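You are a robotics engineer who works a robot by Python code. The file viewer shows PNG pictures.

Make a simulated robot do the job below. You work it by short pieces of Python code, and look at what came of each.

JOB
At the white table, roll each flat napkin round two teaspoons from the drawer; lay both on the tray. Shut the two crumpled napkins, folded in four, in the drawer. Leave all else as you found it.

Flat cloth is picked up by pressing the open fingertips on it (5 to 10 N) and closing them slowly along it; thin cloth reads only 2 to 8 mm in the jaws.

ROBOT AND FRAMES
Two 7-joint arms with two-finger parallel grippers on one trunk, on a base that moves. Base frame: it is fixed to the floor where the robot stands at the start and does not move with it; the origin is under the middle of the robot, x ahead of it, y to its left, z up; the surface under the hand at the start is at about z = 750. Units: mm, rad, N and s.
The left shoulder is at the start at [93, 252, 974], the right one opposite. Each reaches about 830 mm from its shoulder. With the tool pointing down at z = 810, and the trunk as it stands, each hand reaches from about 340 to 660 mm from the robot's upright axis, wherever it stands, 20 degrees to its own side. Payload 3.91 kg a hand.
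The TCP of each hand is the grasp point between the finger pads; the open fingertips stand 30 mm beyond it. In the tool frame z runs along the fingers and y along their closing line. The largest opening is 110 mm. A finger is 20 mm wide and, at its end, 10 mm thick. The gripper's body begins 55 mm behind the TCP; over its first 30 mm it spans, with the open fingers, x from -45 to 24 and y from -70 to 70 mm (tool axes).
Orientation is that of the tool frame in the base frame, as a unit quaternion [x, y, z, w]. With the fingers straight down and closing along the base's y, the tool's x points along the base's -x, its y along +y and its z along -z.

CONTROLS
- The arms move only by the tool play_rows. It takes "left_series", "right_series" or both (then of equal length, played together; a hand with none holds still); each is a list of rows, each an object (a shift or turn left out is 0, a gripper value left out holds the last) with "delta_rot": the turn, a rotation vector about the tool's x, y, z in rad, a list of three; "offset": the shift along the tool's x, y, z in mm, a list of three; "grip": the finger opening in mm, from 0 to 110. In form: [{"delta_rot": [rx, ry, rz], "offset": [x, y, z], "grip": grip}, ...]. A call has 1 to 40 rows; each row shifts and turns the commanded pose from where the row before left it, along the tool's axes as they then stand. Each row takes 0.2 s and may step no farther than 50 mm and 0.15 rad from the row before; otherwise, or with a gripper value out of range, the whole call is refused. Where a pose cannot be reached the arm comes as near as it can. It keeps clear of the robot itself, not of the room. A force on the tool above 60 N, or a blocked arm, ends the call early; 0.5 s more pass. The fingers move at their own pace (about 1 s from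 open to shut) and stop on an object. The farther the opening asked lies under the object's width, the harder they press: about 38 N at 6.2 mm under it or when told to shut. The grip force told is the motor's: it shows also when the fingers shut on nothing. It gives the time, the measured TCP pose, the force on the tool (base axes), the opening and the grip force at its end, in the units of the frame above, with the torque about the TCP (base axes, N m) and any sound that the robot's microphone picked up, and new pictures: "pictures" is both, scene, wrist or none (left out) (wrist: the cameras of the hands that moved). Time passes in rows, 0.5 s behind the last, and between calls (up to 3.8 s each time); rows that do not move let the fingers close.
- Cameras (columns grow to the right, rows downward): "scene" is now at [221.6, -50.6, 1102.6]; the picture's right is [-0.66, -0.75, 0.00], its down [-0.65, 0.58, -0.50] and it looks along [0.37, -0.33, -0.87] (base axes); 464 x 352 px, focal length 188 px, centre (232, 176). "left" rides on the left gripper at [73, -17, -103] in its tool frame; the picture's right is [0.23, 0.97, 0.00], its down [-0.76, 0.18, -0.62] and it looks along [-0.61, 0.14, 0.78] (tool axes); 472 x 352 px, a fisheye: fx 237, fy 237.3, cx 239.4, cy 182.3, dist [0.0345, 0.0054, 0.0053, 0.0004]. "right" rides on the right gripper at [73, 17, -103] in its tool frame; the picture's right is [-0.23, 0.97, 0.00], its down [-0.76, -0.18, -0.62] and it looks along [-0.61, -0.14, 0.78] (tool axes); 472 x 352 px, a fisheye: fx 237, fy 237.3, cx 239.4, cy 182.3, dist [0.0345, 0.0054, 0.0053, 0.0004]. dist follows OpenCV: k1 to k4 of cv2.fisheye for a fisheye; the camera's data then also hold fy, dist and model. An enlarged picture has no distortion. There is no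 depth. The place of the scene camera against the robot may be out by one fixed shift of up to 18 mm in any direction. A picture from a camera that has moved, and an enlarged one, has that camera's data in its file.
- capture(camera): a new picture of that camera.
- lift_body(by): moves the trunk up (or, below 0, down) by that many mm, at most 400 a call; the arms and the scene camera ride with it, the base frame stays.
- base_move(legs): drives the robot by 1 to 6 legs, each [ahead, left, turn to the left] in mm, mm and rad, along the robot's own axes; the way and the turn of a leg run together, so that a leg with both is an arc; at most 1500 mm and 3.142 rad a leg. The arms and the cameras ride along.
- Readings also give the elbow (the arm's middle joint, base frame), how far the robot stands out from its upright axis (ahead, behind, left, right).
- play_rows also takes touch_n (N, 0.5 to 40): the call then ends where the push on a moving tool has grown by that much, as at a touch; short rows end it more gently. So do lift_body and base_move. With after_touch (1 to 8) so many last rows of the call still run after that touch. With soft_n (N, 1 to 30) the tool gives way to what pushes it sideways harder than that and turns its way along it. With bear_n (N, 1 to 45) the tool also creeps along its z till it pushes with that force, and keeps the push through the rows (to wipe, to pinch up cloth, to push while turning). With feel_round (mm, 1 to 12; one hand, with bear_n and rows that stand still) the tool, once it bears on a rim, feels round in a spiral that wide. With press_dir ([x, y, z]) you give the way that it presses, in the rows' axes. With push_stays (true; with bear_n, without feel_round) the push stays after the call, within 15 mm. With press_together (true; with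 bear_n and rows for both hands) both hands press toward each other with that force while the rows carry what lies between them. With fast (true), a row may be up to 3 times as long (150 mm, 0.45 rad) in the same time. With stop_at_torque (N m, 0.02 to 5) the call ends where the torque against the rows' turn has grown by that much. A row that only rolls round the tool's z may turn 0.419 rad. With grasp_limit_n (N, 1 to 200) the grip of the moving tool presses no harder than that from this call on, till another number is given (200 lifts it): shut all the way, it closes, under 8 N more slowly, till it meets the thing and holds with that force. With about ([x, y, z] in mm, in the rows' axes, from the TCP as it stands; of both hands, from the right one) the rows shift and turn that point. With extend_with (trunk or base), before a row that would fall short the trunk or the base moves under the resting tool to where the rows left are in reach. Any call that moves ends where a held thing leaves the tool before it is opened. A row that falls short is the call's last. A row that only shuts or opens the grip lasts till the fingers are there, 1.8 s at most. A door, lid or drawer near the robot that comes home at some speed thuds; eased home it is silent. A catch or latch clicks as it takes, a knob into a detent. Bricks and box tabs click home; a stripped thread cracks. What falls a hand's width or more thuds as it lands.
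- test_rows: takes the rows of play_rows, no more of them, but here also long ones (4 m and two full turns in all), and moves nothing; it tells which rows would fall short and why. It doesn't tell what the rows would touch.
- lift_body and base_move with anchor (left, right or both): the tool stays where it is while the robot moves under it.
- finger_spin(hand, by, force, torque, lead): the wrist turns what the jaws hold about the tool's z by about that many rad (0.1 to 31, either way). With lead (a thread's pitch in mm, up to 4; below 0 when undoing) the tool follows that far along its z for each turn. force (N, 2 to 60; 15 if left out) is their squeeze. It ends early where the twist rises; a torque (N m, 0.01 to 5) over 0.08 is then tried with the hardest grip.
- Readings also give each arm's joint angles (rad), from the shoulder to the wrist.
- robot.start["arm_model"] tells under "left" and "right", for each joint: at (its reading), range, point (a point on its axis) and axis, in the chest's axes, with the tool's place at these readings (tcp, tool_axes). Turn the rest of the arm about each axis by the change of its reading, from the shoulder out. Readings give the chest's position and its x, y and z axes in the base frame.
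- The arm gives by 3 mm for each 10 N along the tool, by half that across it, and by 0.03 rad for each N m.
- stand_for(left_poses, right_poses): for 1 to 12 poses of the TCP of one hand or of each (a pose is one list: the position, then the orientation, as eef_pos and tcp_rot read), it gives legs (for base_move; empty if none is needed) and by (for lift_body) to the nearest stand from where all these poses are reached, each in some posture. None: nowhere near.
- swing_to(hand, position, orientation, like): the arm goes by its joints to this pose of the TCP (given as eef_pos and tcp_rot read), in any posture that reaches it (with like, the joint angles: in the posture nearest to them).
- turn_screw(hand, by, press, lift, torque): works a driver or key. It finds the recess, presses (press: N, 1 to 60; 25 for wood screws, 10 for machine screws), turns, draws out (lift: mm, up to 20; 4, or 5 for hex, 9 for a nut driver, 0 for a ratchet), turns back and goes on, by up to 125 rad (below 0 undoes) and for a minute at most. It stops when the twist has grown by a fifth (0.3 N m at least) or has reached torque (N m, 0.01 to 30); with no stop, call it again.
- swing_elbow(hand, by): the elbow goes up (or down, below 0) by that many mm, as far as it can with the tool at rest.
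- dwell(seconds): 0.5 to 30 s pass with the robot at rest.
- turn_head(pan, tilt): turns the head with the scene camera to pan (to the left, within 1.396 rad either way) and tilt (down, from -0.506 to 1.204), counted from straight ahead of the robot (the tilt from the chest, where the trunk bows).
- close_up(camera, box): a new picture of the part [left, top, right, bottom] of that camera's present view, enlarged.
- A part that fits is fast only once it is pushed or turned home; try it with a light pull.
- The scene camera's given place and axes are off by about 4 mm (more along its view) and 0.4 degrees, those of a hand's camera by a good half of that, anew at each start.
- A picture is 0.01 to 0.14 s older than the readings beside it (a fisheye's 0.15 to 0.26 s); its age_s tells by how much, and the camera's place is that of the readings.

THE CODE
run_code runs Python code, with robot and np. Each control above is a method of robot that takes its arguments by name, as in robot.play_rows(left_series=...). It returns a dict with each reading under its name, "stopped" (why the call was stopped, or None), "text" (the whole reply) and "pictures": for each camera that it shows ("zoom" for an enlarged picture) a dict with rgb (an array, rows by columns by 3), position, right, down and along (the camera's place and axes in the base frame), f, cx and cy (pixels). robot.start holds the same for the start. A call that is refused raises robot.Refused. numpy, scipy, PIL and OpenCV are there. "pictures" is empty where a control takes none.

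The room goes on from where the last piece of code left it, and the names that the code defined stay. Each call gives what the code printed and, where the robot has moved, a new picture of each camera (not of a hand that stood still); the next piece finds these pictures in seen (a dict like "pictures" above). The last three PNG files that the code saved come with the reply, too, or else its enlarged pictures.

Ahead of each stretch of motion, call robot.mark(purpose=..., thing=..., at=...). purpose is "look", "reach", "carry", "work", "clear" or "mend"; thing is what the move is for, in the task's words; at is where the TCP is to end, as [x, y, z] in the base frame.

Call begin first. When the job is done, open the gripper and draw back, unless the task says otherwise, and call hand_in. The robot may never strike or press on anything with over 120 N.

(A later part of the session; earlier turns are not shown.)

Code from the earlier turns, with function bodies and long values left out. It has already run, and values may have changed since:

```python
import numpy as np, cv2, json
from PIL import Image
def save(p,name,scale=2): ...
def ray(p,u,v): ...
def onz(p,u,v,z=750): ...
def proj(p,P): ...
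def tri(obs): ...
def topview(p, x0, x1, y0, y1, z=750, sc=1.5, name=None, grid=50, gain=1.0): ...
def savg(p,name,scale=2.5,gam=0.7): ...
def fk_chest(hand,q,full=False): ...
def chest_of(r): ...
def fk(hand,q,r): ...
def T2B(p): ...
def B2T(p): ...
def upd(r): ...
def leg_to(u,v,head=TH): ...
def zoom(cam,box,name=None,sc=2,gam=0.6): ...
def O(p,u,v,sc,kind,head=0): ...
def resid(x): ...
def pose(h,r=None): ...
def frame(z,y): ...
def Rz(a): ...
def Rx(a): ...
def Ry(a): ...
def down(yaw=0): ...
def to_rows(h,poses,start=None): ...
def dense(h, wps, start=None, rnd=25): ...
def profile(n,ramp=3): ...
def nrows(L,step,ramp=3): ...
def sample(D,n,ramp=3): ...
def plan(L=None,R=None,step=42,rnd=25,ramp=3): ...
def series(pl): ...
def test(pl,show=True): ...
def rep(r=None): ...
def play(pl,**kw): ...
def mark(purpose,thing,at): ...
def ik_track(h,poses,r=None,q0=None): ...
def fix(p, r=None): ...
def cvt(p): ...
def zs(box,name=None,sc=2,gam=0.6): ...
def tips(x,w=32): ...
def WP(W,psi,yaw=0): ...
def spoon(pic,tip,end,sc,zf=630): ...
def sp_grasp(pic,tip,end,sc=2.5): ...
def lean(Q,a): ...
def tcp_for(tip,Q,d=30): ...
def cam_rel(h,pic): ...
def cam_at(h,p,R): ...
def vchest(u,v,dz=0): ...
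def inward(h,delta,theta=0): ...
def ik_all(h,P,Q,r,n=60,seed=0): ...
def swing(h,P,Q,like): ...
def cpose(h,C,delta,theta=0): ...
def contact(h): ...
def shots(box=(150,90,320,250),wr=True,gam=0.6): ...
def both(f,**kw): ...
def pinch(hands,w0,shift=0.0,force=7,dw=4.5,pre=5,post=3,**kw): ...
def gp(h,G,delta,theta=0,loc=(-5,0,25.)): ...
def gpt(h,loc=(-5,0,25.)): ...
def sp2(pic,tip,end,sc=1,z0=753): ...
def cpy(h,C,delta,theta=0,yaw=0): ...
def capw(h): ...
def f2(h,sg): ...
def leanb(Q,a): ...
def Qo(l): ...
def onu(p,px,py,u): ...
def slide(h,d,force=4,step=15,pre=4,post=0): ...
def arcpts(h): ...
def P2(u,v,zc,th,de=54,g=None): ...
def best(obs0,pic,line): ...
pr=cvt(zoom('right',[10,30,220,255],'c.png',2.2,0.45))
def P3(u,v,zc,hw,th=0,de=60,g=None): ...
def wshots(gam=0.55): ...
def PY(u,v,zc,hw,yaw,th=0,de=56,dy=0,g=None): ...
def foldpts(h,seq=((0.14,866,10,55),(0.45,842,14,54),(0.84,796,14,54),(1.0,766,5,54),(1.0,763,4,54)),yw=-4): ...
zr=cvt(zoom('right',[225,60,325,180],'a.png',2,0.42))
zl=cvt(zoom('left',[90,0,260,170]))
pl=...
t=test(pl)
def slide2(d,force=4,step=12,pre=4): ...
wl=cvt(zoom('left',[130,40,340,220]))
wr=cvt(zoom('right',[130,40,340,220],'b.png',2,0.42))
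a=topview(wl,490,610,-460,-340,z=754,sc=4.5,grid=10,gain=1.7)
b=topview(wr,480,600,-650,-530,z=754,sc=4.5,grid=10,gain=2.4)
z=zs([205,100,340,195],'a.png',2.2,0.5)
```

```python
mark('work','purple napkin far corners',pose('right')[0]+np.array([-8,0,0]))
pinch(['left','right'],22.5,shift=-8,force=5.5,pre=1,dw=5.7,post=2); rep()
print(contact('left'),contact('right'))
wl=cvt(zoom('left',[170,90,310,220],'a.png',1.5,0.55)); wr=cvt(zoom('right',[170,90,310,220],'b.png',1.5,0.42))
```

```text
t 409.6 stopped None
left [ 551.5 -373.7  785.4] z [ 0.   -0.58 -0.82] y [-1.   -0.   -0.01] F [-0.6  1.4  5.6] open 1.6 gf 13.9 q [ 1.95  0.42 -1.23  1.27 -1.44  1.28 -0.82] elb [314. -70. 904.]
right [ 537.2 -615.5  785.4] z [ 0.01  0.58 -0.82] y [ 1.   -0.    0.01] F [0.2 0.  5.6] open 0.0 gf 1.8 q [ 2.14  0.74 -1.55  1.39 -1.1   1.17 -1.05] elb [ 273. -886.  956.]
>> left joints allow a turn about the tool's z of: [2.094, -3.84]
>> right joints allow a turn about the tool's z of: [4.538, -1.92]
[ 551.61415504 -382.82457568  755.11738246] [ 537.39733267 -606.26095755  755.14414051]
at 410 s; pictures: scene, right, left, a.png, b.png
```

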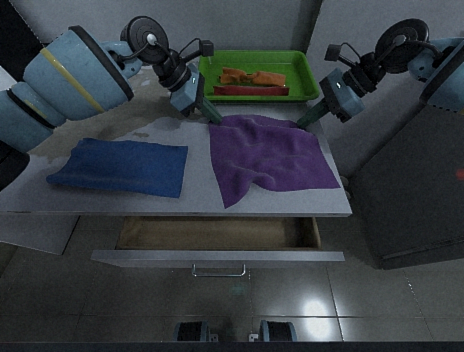

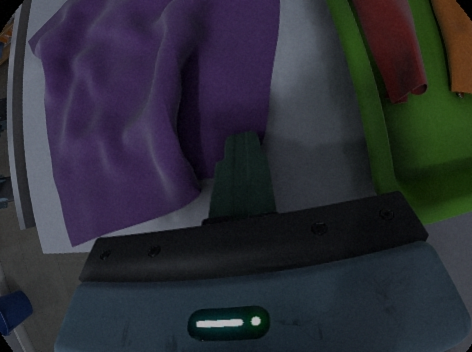

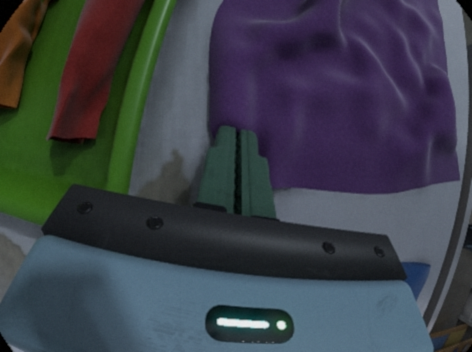

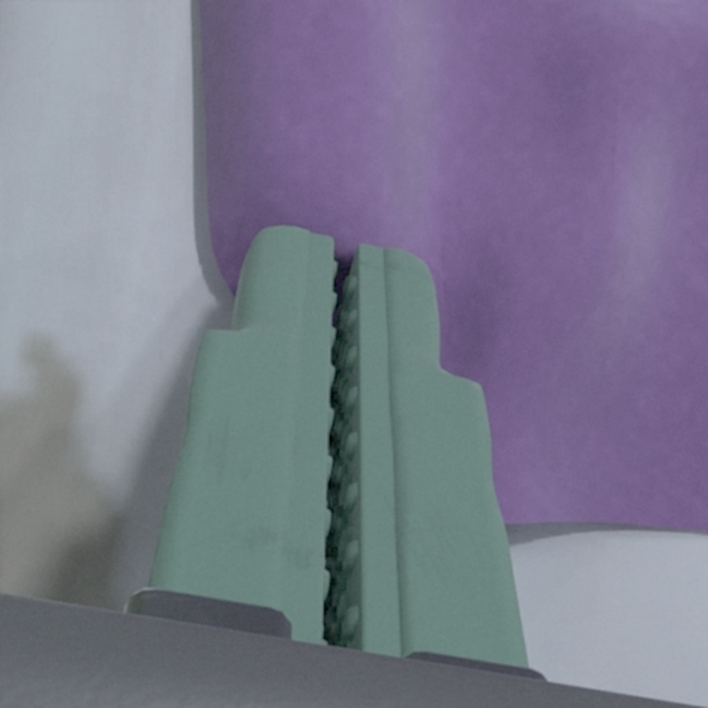

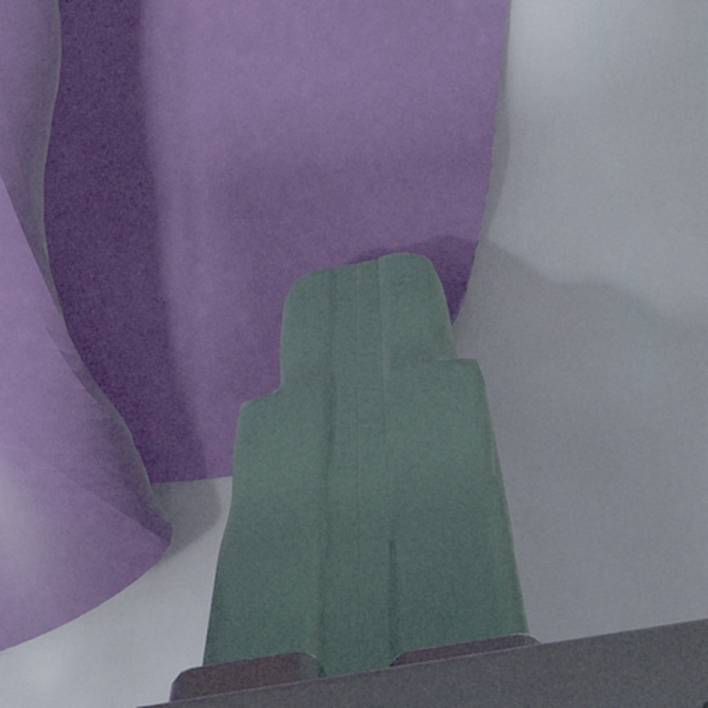

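```python
mark('mend','purple napkin far right corner',cpose('right',(540,-590,758),55)[0])
play(plan(R=[(*cpose('right',(538,-604,768),55),23),(*cpose('right',(540,-592,768),55),23),(*cpose('right',(540,-590,767),55),23)],step=7,rnd=4,ramp=1)); rep()
wr=cvt(zoom('right',[130,40,340,220],'b.png',2,0.42))
topview(wr,480,600,-650,-530,z=754,sc=5,grid=10,gain=2.4,name='a.png');
```

```text
t 411.1 stopped None
left [ 551.6 -373.7  785.4] z [ 0.   -0.58 -0.82] y [-1.   -0.   -0.01] F [-0.5  1.4  5.4] open 1.6 gf 14.2 q [ 1.95  0.42 -1.22  1.27 -1.44  1.28 -0.82] elb [314. -69. 904.]
right [ 539.6 -598.5  793.9] z [-0.    0.57 -0.82] y [ 1. -0. -0.] F [-0.3  0.1  0. ] open 23.0 gf 0.1 q [ 2.15  0.7  -1.55  1.38 -1.11  1.18 -1.  ] elb [ 281. -875.  960.]
>> right joints allow a turn about the tool's z of: [4.538, -1.92]
at 411 s; pictures: scene, right, b.png, a.png
```

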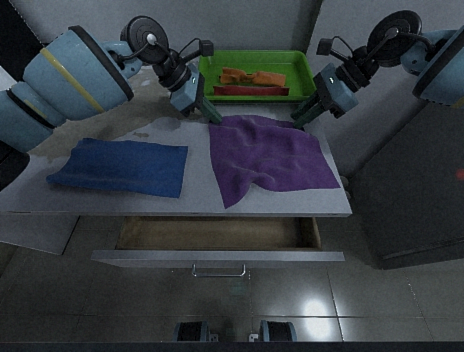

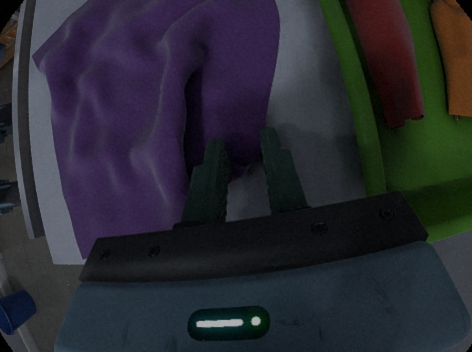

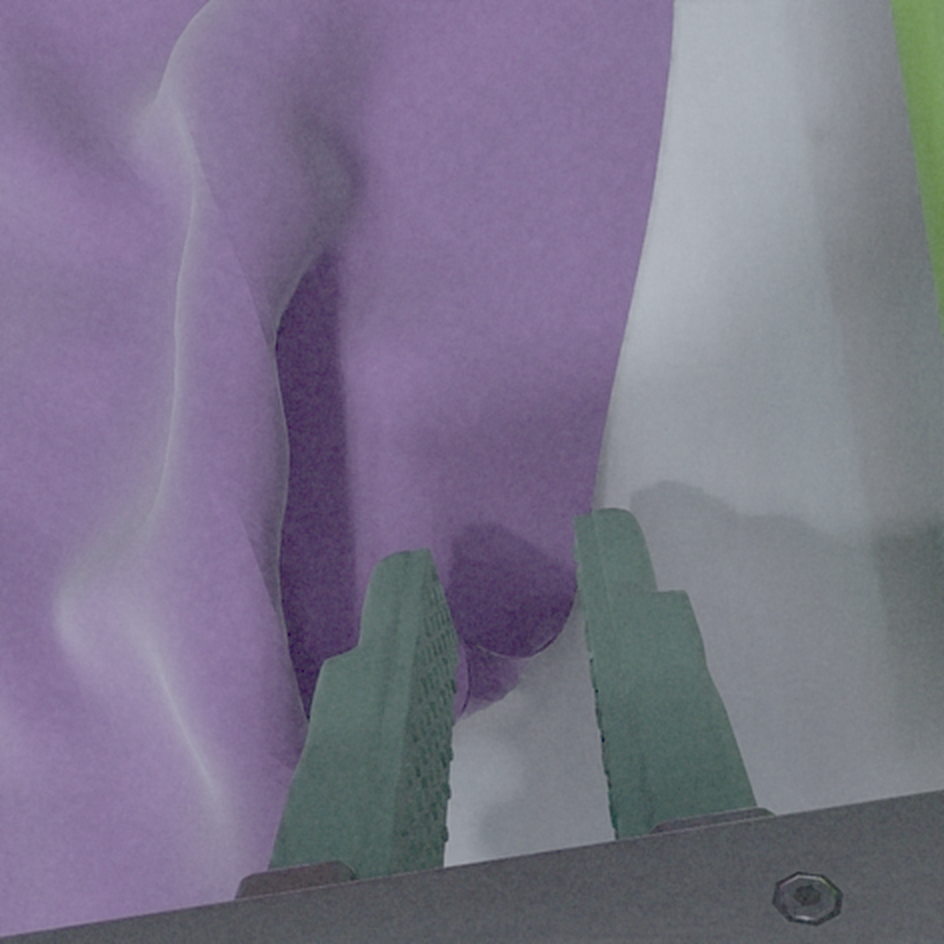

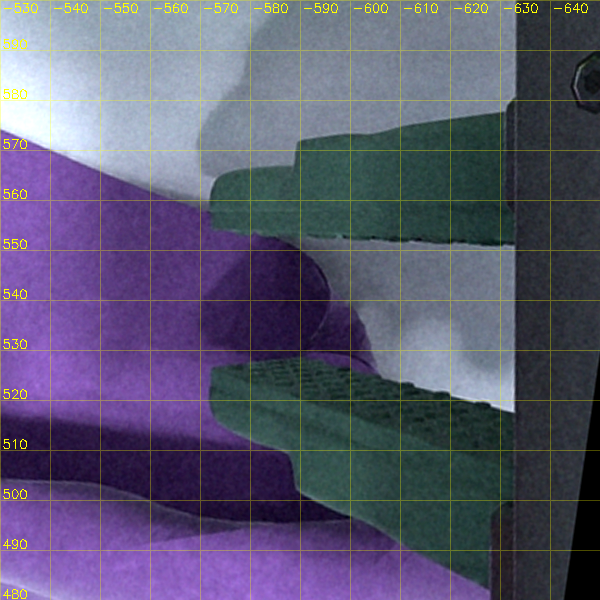

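```python
wr=cvt(zoom('right',[215,130,285,195],'b.png',2,0.38)); z=zs([278,110,312,135],'a.png',2,0.42)
zl=cvt(zoom('left',[200,0,300,60],'c.png',2,0.5))
```

```text
at 411 s; pictures: b.png, a.png, c.png
```

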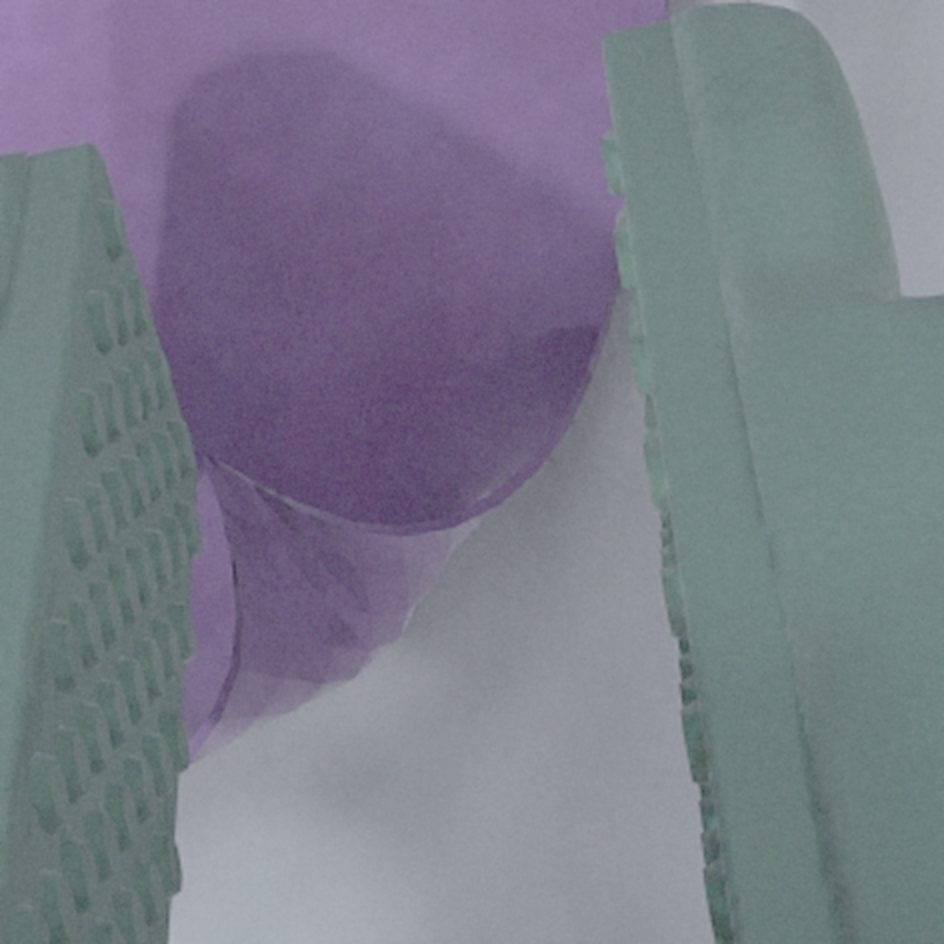

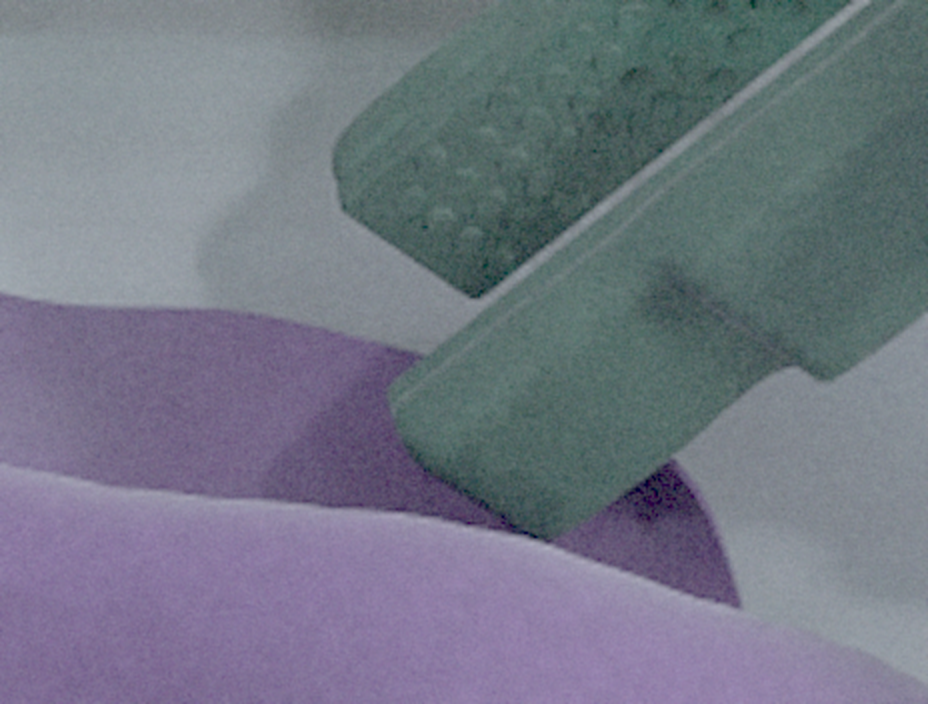

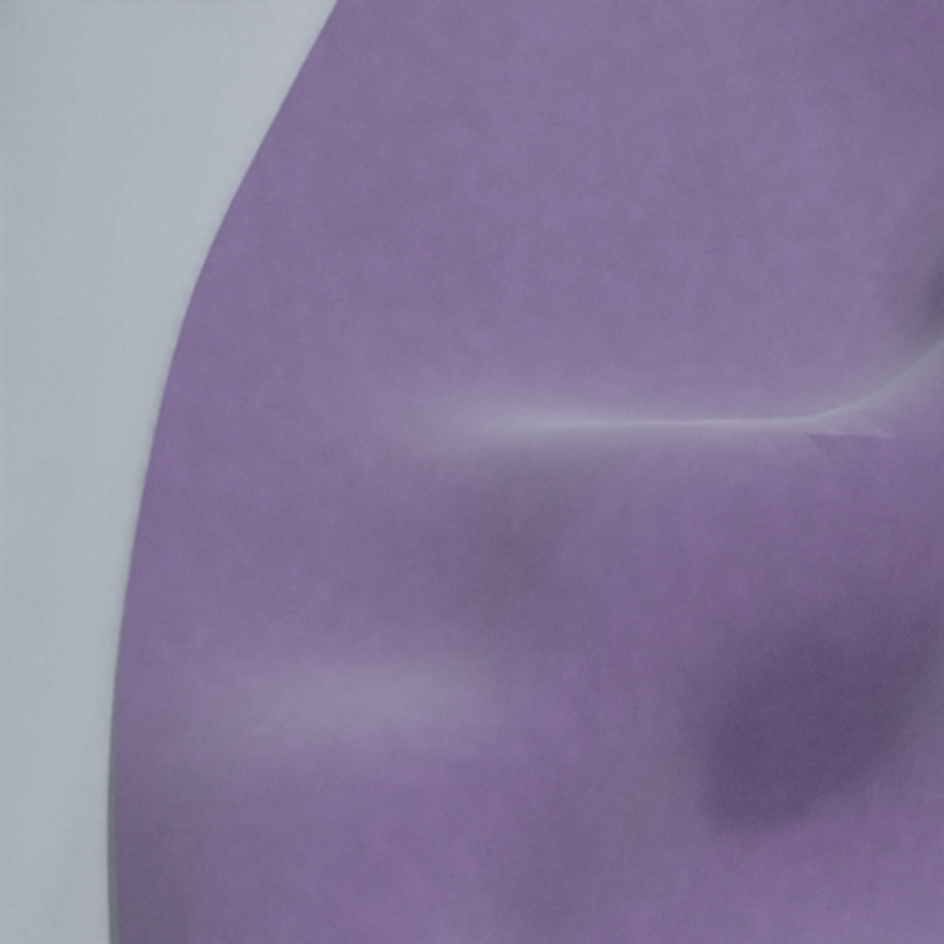

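```python
YW=np.radians(-14); nn=np.array([np.cos(YW),np.sin(YW),0])
CR=np.array([543.,-579,757.5])
play(plan(R=[(*cpy('right',CR+[0,0,9],57,0,YW),24),(*cpy('right',CR,57,0,YW),24)],step=30,rnd=6,ramp=2))
pinch(['right'],24,shift={'right':-8*nn},force=5.5,pre=4,dw=6,post=2); rep()
print(contact('left'),contact('right'))
wr=cvt(zoom('right',[170,90,310,220],'b.png',1.5,0.42)); z=zs([195,100,340,215],'a.png',2.2,0.5)
```

```text
t 415.0 stopped None
left [ 551.5 -373.7  785.4] z [ 0.   -0.58 -0.82] y [-1.    0.   -0.01] F [-0.3  1.1  5.3] open 1.6 gf 14.2 q [ 1.95  0.42 -1.22  1.27 -1.44  1.28 -0.82] elb [314. -69. 904.]
right [ 533.9 -584.6  785.4] z [ 0.13  0.53 -0.84] y [ 0.97 -0.23 -0.  ] F [-0.3 -0.5  6.3] open 1.6 gf 38.1 q [ 2.18  0.74 -1.61  1.53 -1.26  1.02 -0.64] elb [ 275. -884.  965.]
>> right joints allow a turn about the tool's z of: [4.189, -2.269]
[ 551.62265715 -382.91773891  755.14560235] [ 535.77158169 -576.78260107  754.82702216]
at 415 s; pictures: scene, right, b.png, a.png
```

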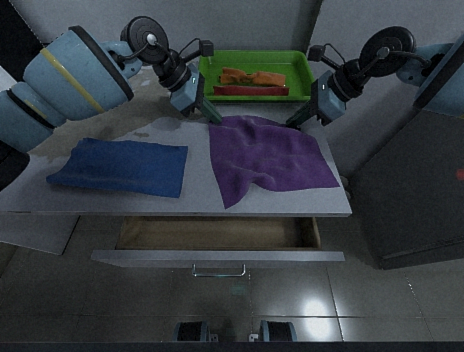

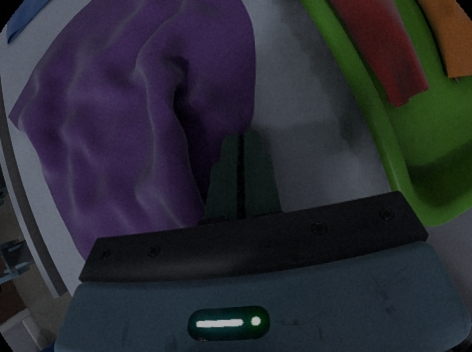

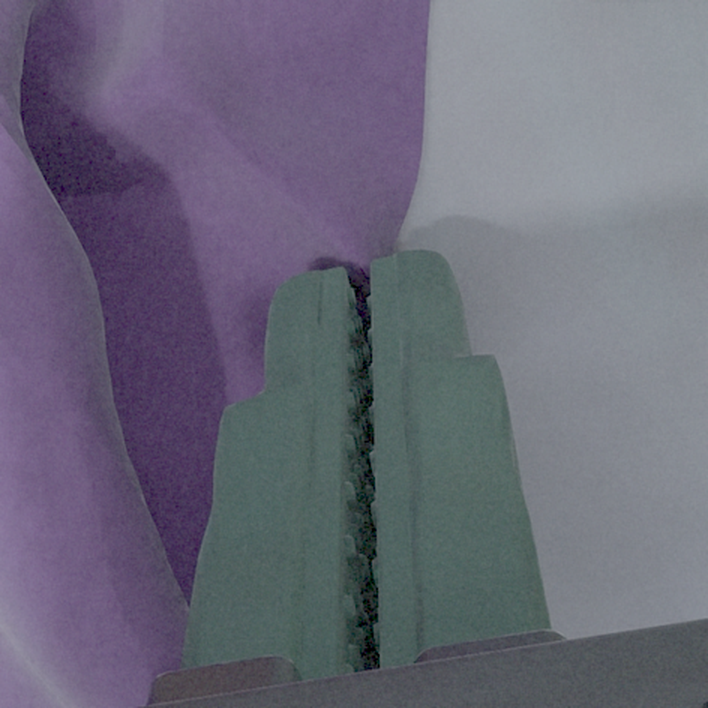

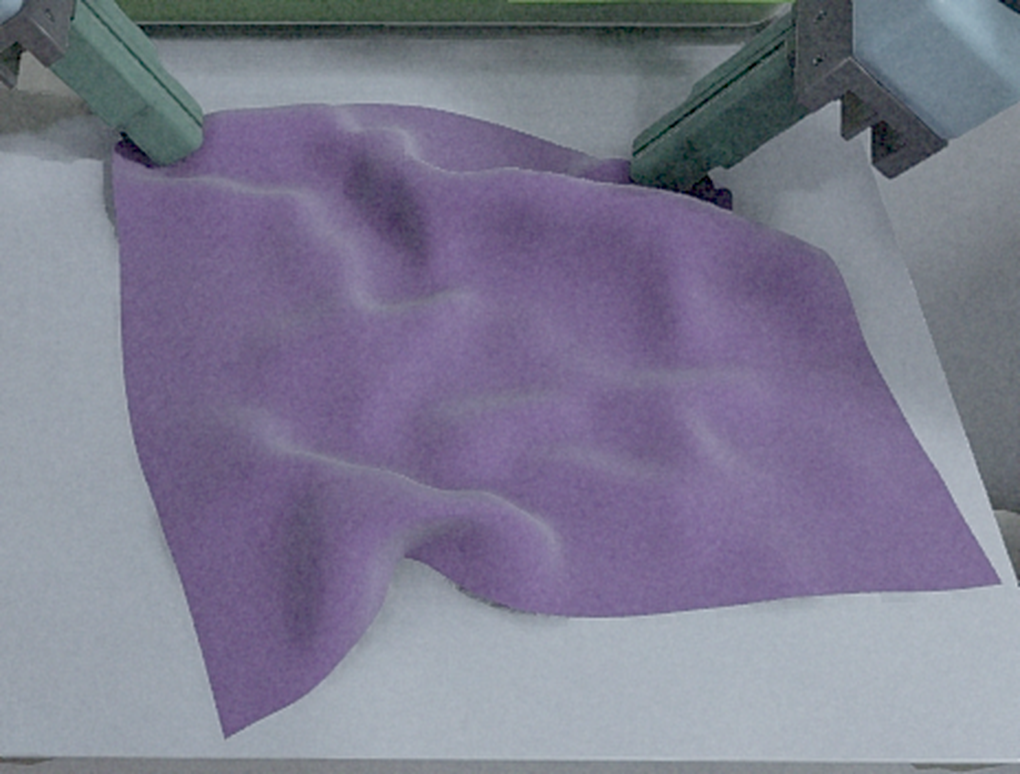

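```python
VP=-478
mark('work','purple napkin',P3(572,VP,1022,103,-12,55)('right',-1)[0])
pl=plan(L=[P3(550,VP,800,99,0,55)('left',1),P3(555,VP,900,102,-4,55)('left',1),P3(572,VP,1022,103,-12,55)('left',1)],
        R=[(*cpy('right',(540,VP-99,800),56,0,np.radians(-8)),None),P3(555,VP,900,102,-4,55)('right',-1),P3(572,VP,1022,103,-12,55)('right',-1)],step=28,rnd=25,ramp=4)
t=test(pl); print(len(pl['left']))
if 'every row' in t['text']:
    play(pl); rep(); print(contact('left'),contact('right'))
    z=zs([130,0,400,190],'a.png',2.2,0.55); wshots()
```

```text
every row is in reach
14
t 418.1 stopped None
left [ 567.  -367.8 1049. ] z [ 0.17 -0.57 -0.81] y [-0.98  0.   -0.2 ] F [0.  0.5 0.1] open 1.6 gf 13.1 q [ 2.39  0.32 -1.09  1.08 -1.38  1.55 -0.79] elb [ 324.  -99. 1046.]
right [ 565.9 -589.1 1047.8] z [ 0.17  0.57 -0.81] y [ 0.98 -0.    0.2 ] F [-0.2 -0.1 -0.4] open 1.6 gf 16.4 q [ 2.52  0.56 -1.39  1.14 -1.09  1.47 -0.94] elb [ 291. -836. 1073.]
>> left joints allow a turn about the tool's z of: [2.094, -3.84]
>> right joints allow a turn about the tool's z of: [4.189, -2.094]
[ 573.10482729 -376.58992587 1019.24812605] [ 572.05807792 -580.35599518 1018.04729323]
at 419 s; pictures: scene, right, left, a.png, b.png
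```

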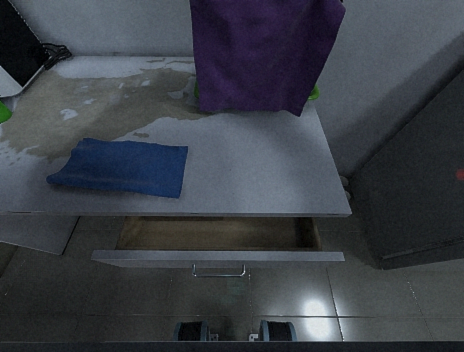

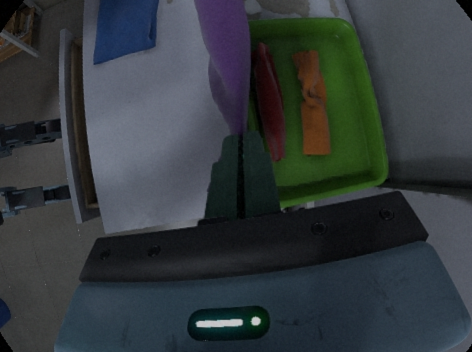

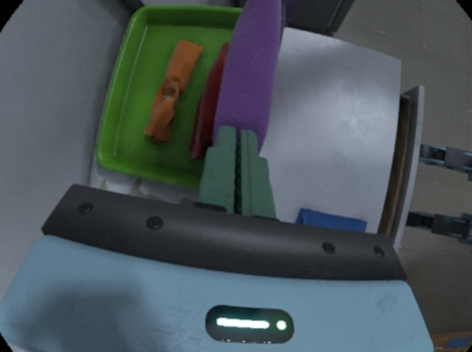

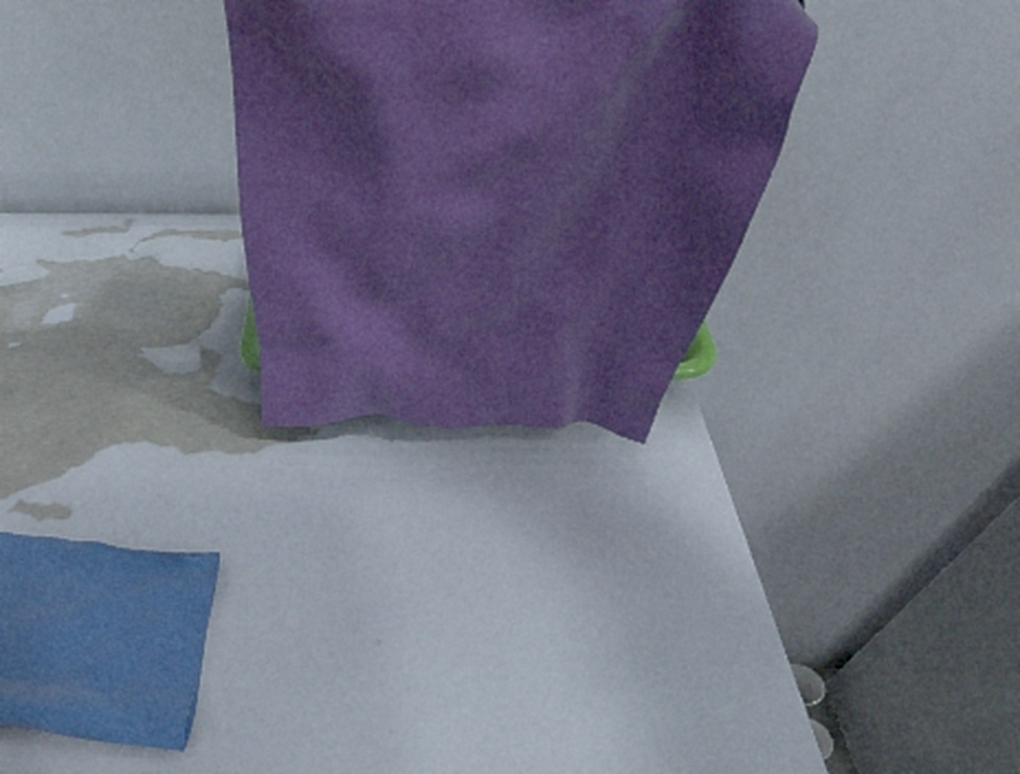

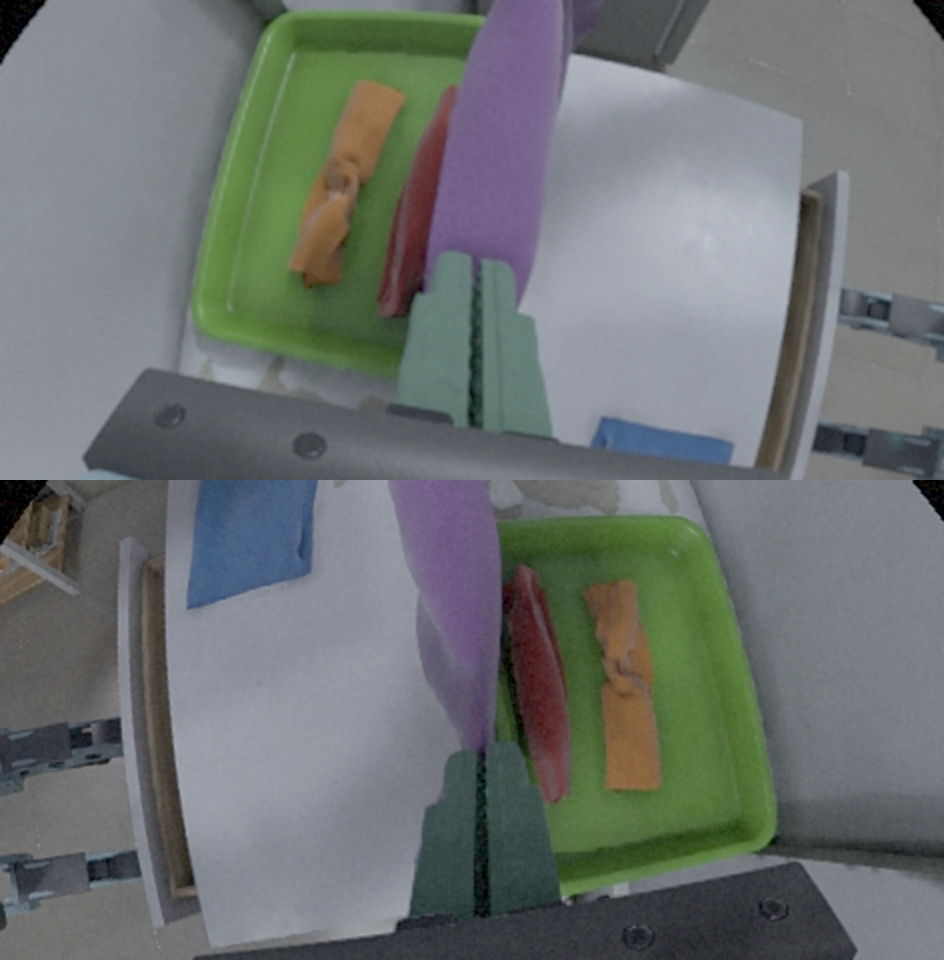

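```python
HP=105
W2=[P3(552,VP,996,HP,-12,55),P3(478,VP,918,HP,-10,55),P3(380,VP,828,HP,-10,55),P3(285,VP,785,HP,-5,55)]
pl=both(lambda h,sg:[w(h,sg) for w in W2],step=26,rnd=30)
t=test(pl)
if 'every row' in t['text']:
    play(pl); rep()
    z=zs([150,100,370,260],'c.png',2.4,0.55); wshots()
    topview(z,280,600,-670,-310,z=755,sc=2.6,name='a.png',grid=20,gain=2.2)
```

```text
every row is in reach
t 423.7 stopped None
left [ 281.6 -364.3  815.2] z [ 0.07 -0.57 -0.82] y [-1.   -0.   -0.09] F [0.2 0.7 0.3] open 1.6 gf 13.3 q [ 1.89  0.82 -1.25  2.46 -1.74  1.18  0.  ] elb [244.  46. 907.]
right [ 282.4 -591.1  814.4] z [ 0.07  0.57 -0.82] y [1.   0.   0.09] F [ 0.   0.3 -0.1] open 1.6 gf 16.2 q [ 2.23  1.22 -1.62  2.5  -1.48  0.94 -0.36] elb [ 152. -986.  977.]
>> left joints allow a turn about the tool's z of: [2.967, -2.967]
>> right joints allow a turn about the tool's z of: [3.316, -2.618]
at 424 s; pictures: scene, right, left, c.png, b.png, a.png
```

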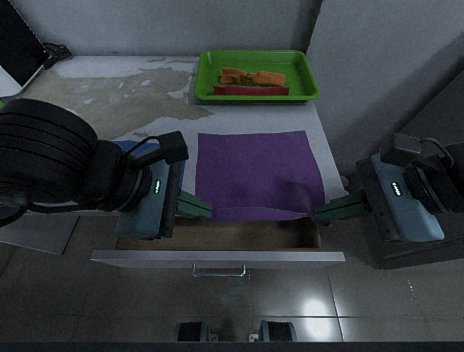

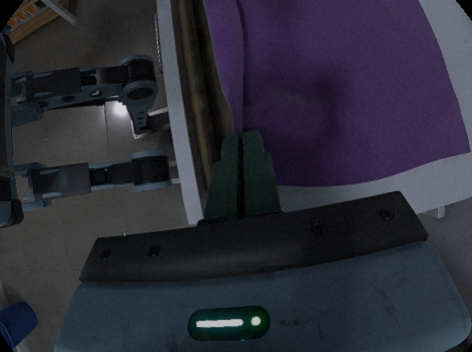

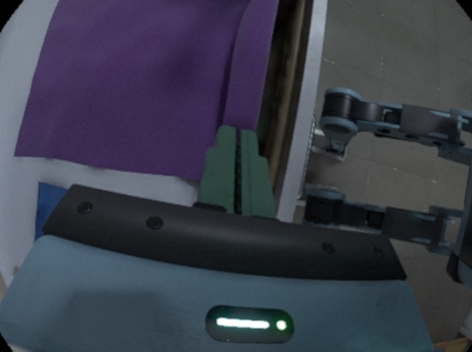

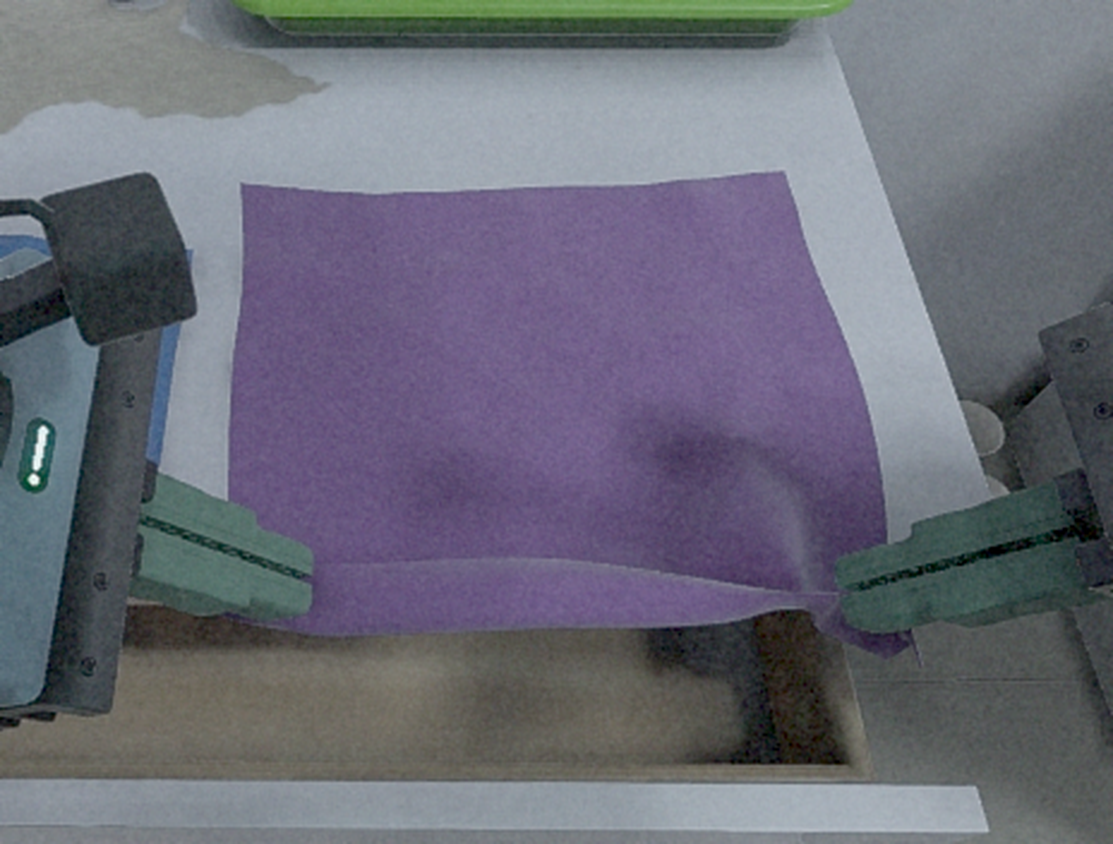

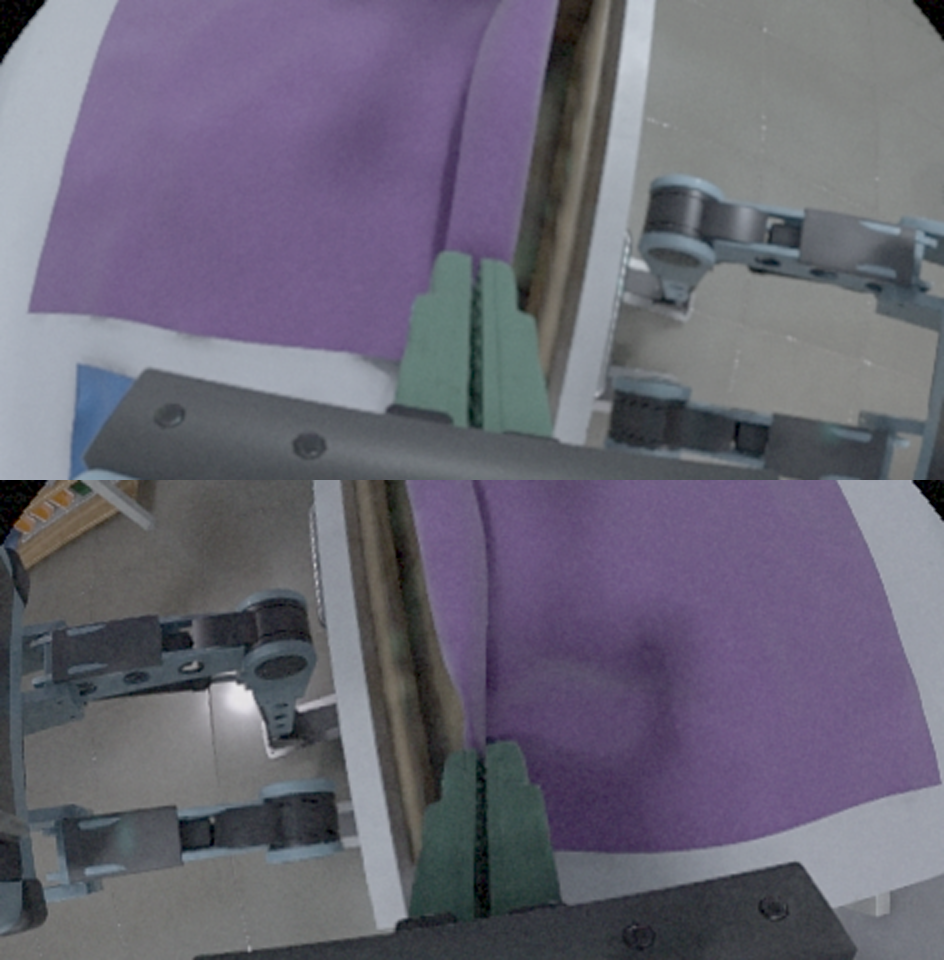

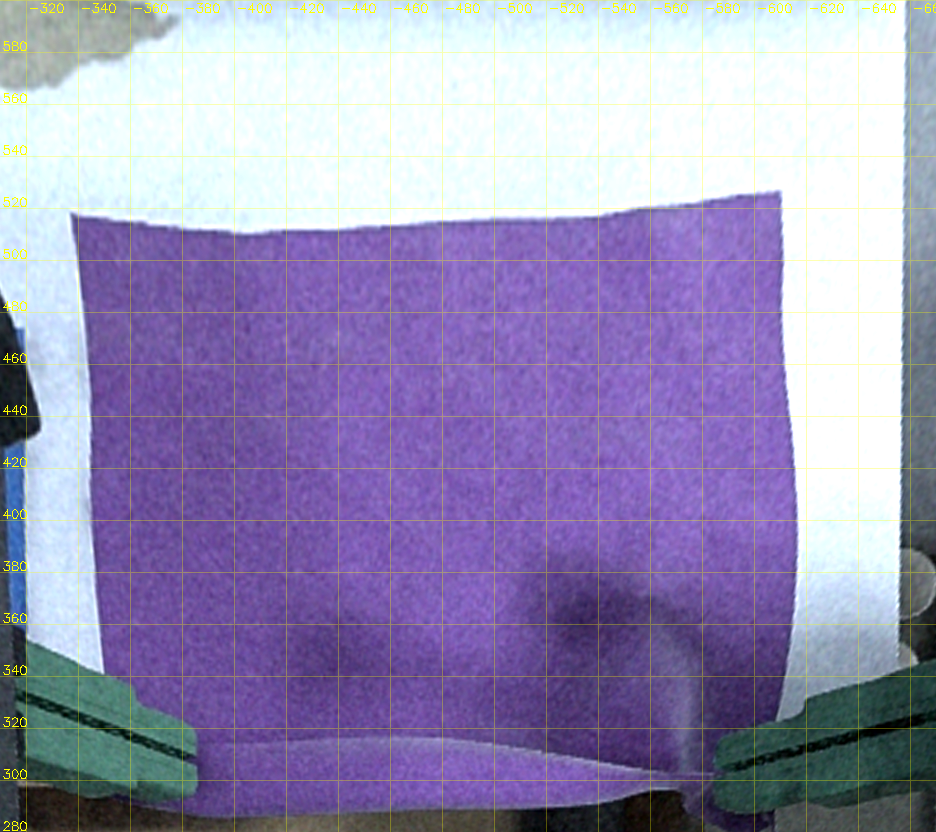

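```python
W=[P3(278,VP,825,HP,0,55),P3(284,VP,866,HP,6,55)]
pl=both(lambda h,sg:[w(h,sg) for w in W],step=18,rnd=20)
t=test(pl)
if 'every row' in t['text']:
    play(pl); rep()
    z=zs([150,100,370,260],'c.png',2.4,0.55); wshots()
    wl=capw('left'); wr=capw('right')
    a=topview(wl,320,520,-660,-310,z=754,sc=2.4,grid=20,gain=1.8); b=topview(wr,320,520,-660,-310,z=754,sc=2.4,grid=20,gain=2.2)
    Image.fromarray(np.vstack([a,b])).save('a.png')
```

```text
every row is in reach
t 425.7 stopped None
left [ 287.4 -364.6  895.9] z [-0.08 -0.57 -0.81] y [-0.99  0.    0.1 ] F [0.5 1.3 0. ] open 1.6 gf 14.0 q [ 2.06  0.77 -1.12  2.31 -1.31  1.29 -0.  ] elb [263.  33. 948.]
right [ 287.6 -592.   896.8] z [-0.09  0.57 -0.81] y [ 0.99  0.   -0.11] F [-0.1  0.4  0. ] open 1.6 gf 15.7 q [ 2.4   1.15 -1.49  2.34 -1.03  1.16 -0.38] elb [ 169. -975. 1007.]
>> left joints allow a turn about the tool's z of: [2.967, -3.142]
>> right joints allow a turn about the tool's z of: [3.491, -2.618]
at 426 s; pictures: scene, right, left, c.png, b.png, a.png
```

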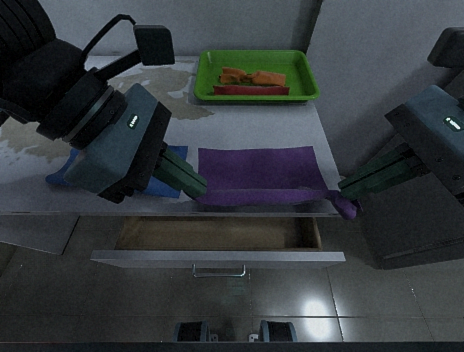

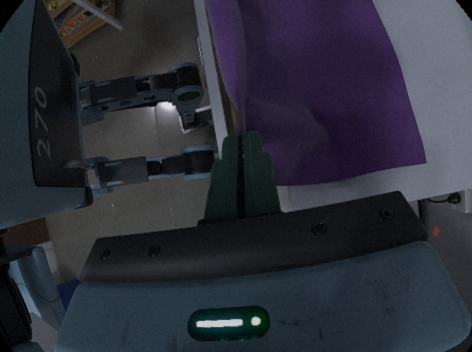

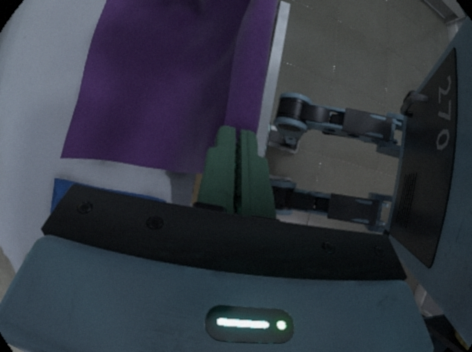

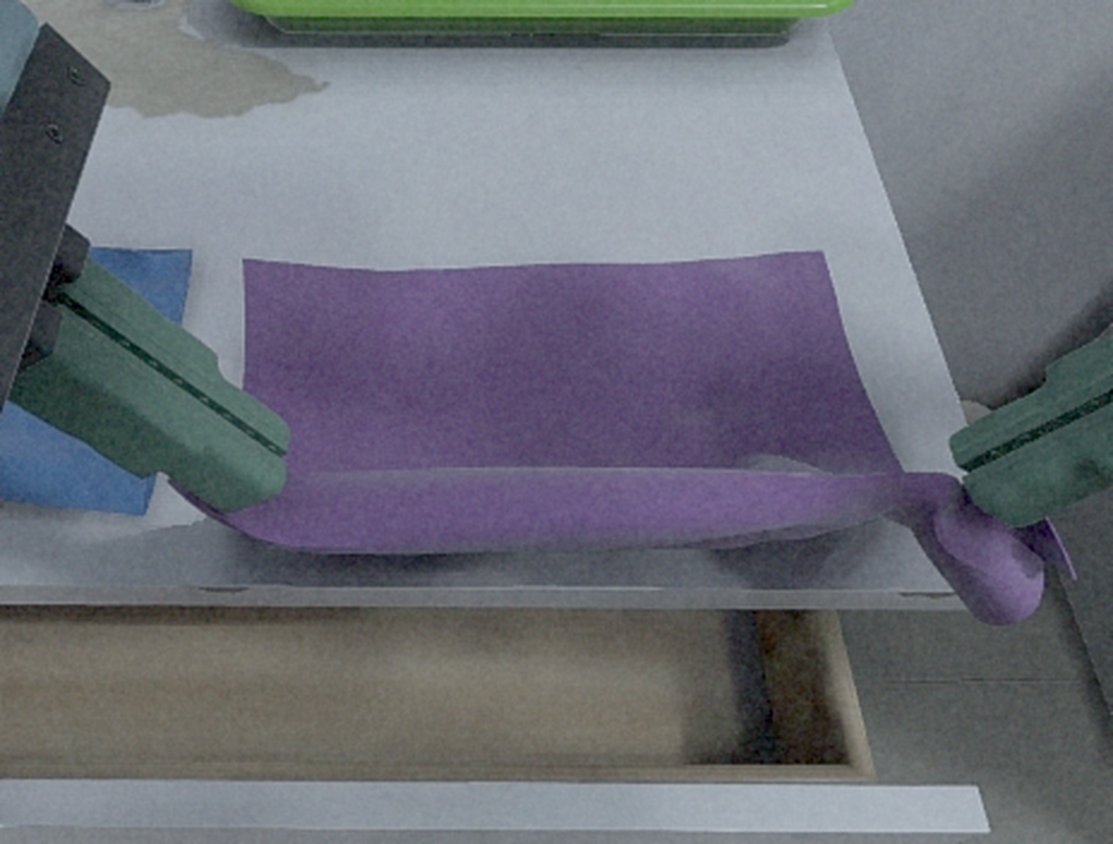

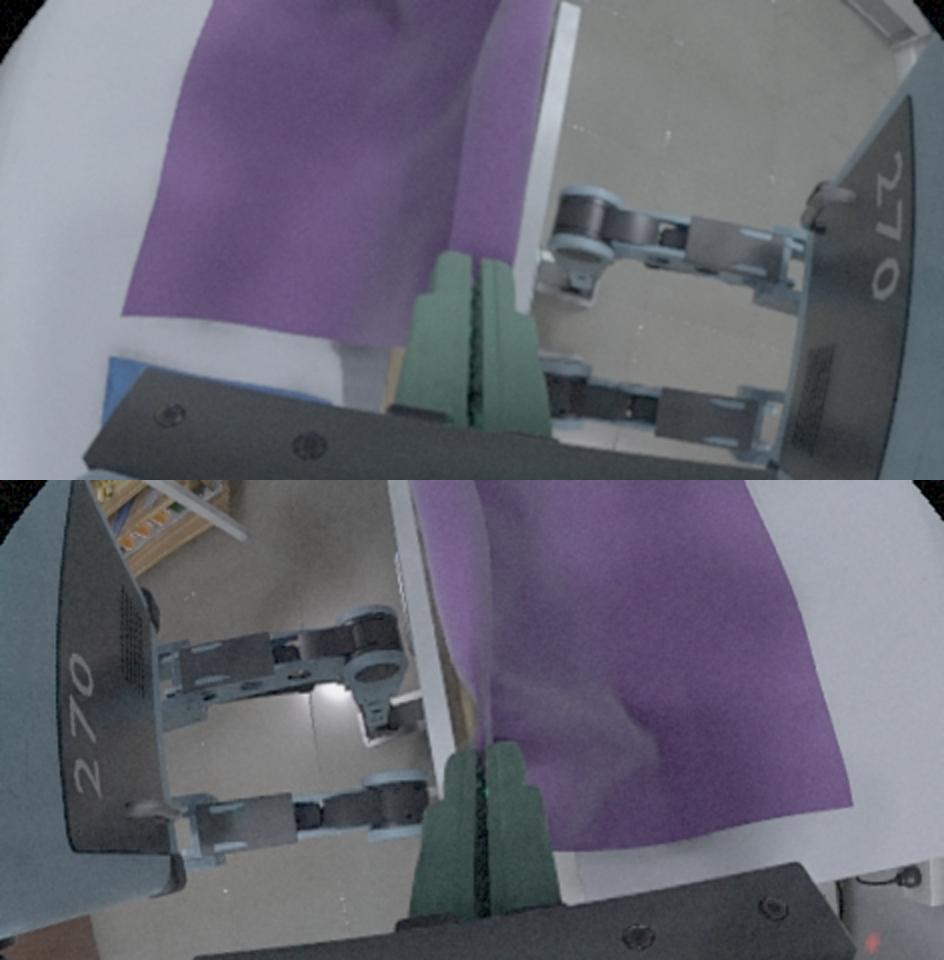

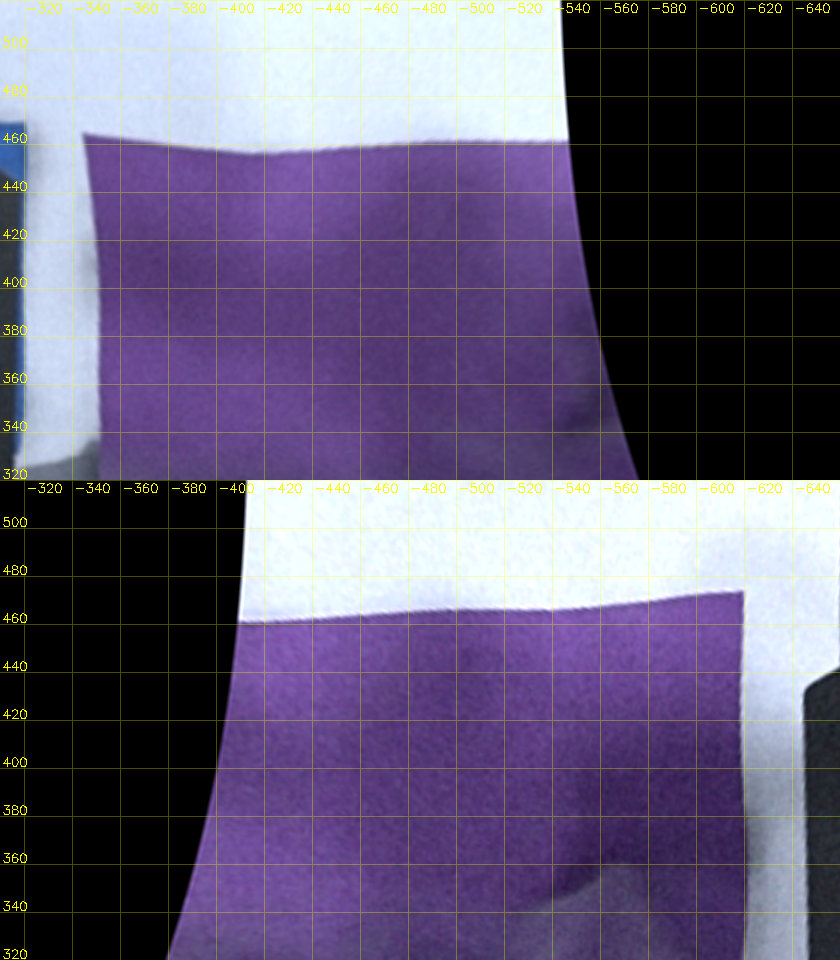

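```python
TG={'left':np.array([431.,-371]),'right':np.array([447.,-581.])}
S0={h:contact(h) for h in ('left','right')}
pl=both(lambda h,sg:foldpts(h,seq=((0.16,860,8,55),(0.48,836,12,55),(0.85,800,10,55),(1.0,786,6,55)),yw=3),step=18,rnd=15)
t=test(pl)
if 'every row' in t['text']:
    play(pl); rep(); print(contact('left'),contact('right'))
    z=zs([170,110,360,240],'c.png',2.4,0.55); wshots()
    topview(z,300,520,-660,-310,z=757,sc=2.8,name='a.png',grid=20,gain=2.2)
```

```text
every row is in reach
t 428.9 stopped None
left [ 433.4 -361.5  815. ] z [-0.06 -0.58 -0.81] y [-0.99 -0.05  0.11] F [-0.1  0.9 -0.1] open 1.6 gf 13.6 q [ 1.92  0.65 -1.2   1.8  -1.42  1.29 -0.41] elb [279.  -0. 904.]
right [ 450.6 -590.9  816. ] z [-0.11  0.56 -0.82] y [ 0.99  0.05 -0.1 ] F [-0.2  0.5  0.1] open 1.6 gf 15.5 q [ 2.19  0.85 -1.55  1.72 -1.09  1.2  -0.81] elb [ 251. -914.  972.]
>> left joints allow a turn about the tool's z of: [2.618, -3.491]
>> right joints allow a turn about the tool's z of: [4.363, -2.269]
[ 430.4181213  -370.67817445  784.88461177] [ 447.14867188 -582.2154369   785.80062784]
at 429 s; pictures: scene, right, left, c.png, b.png, a.png
```

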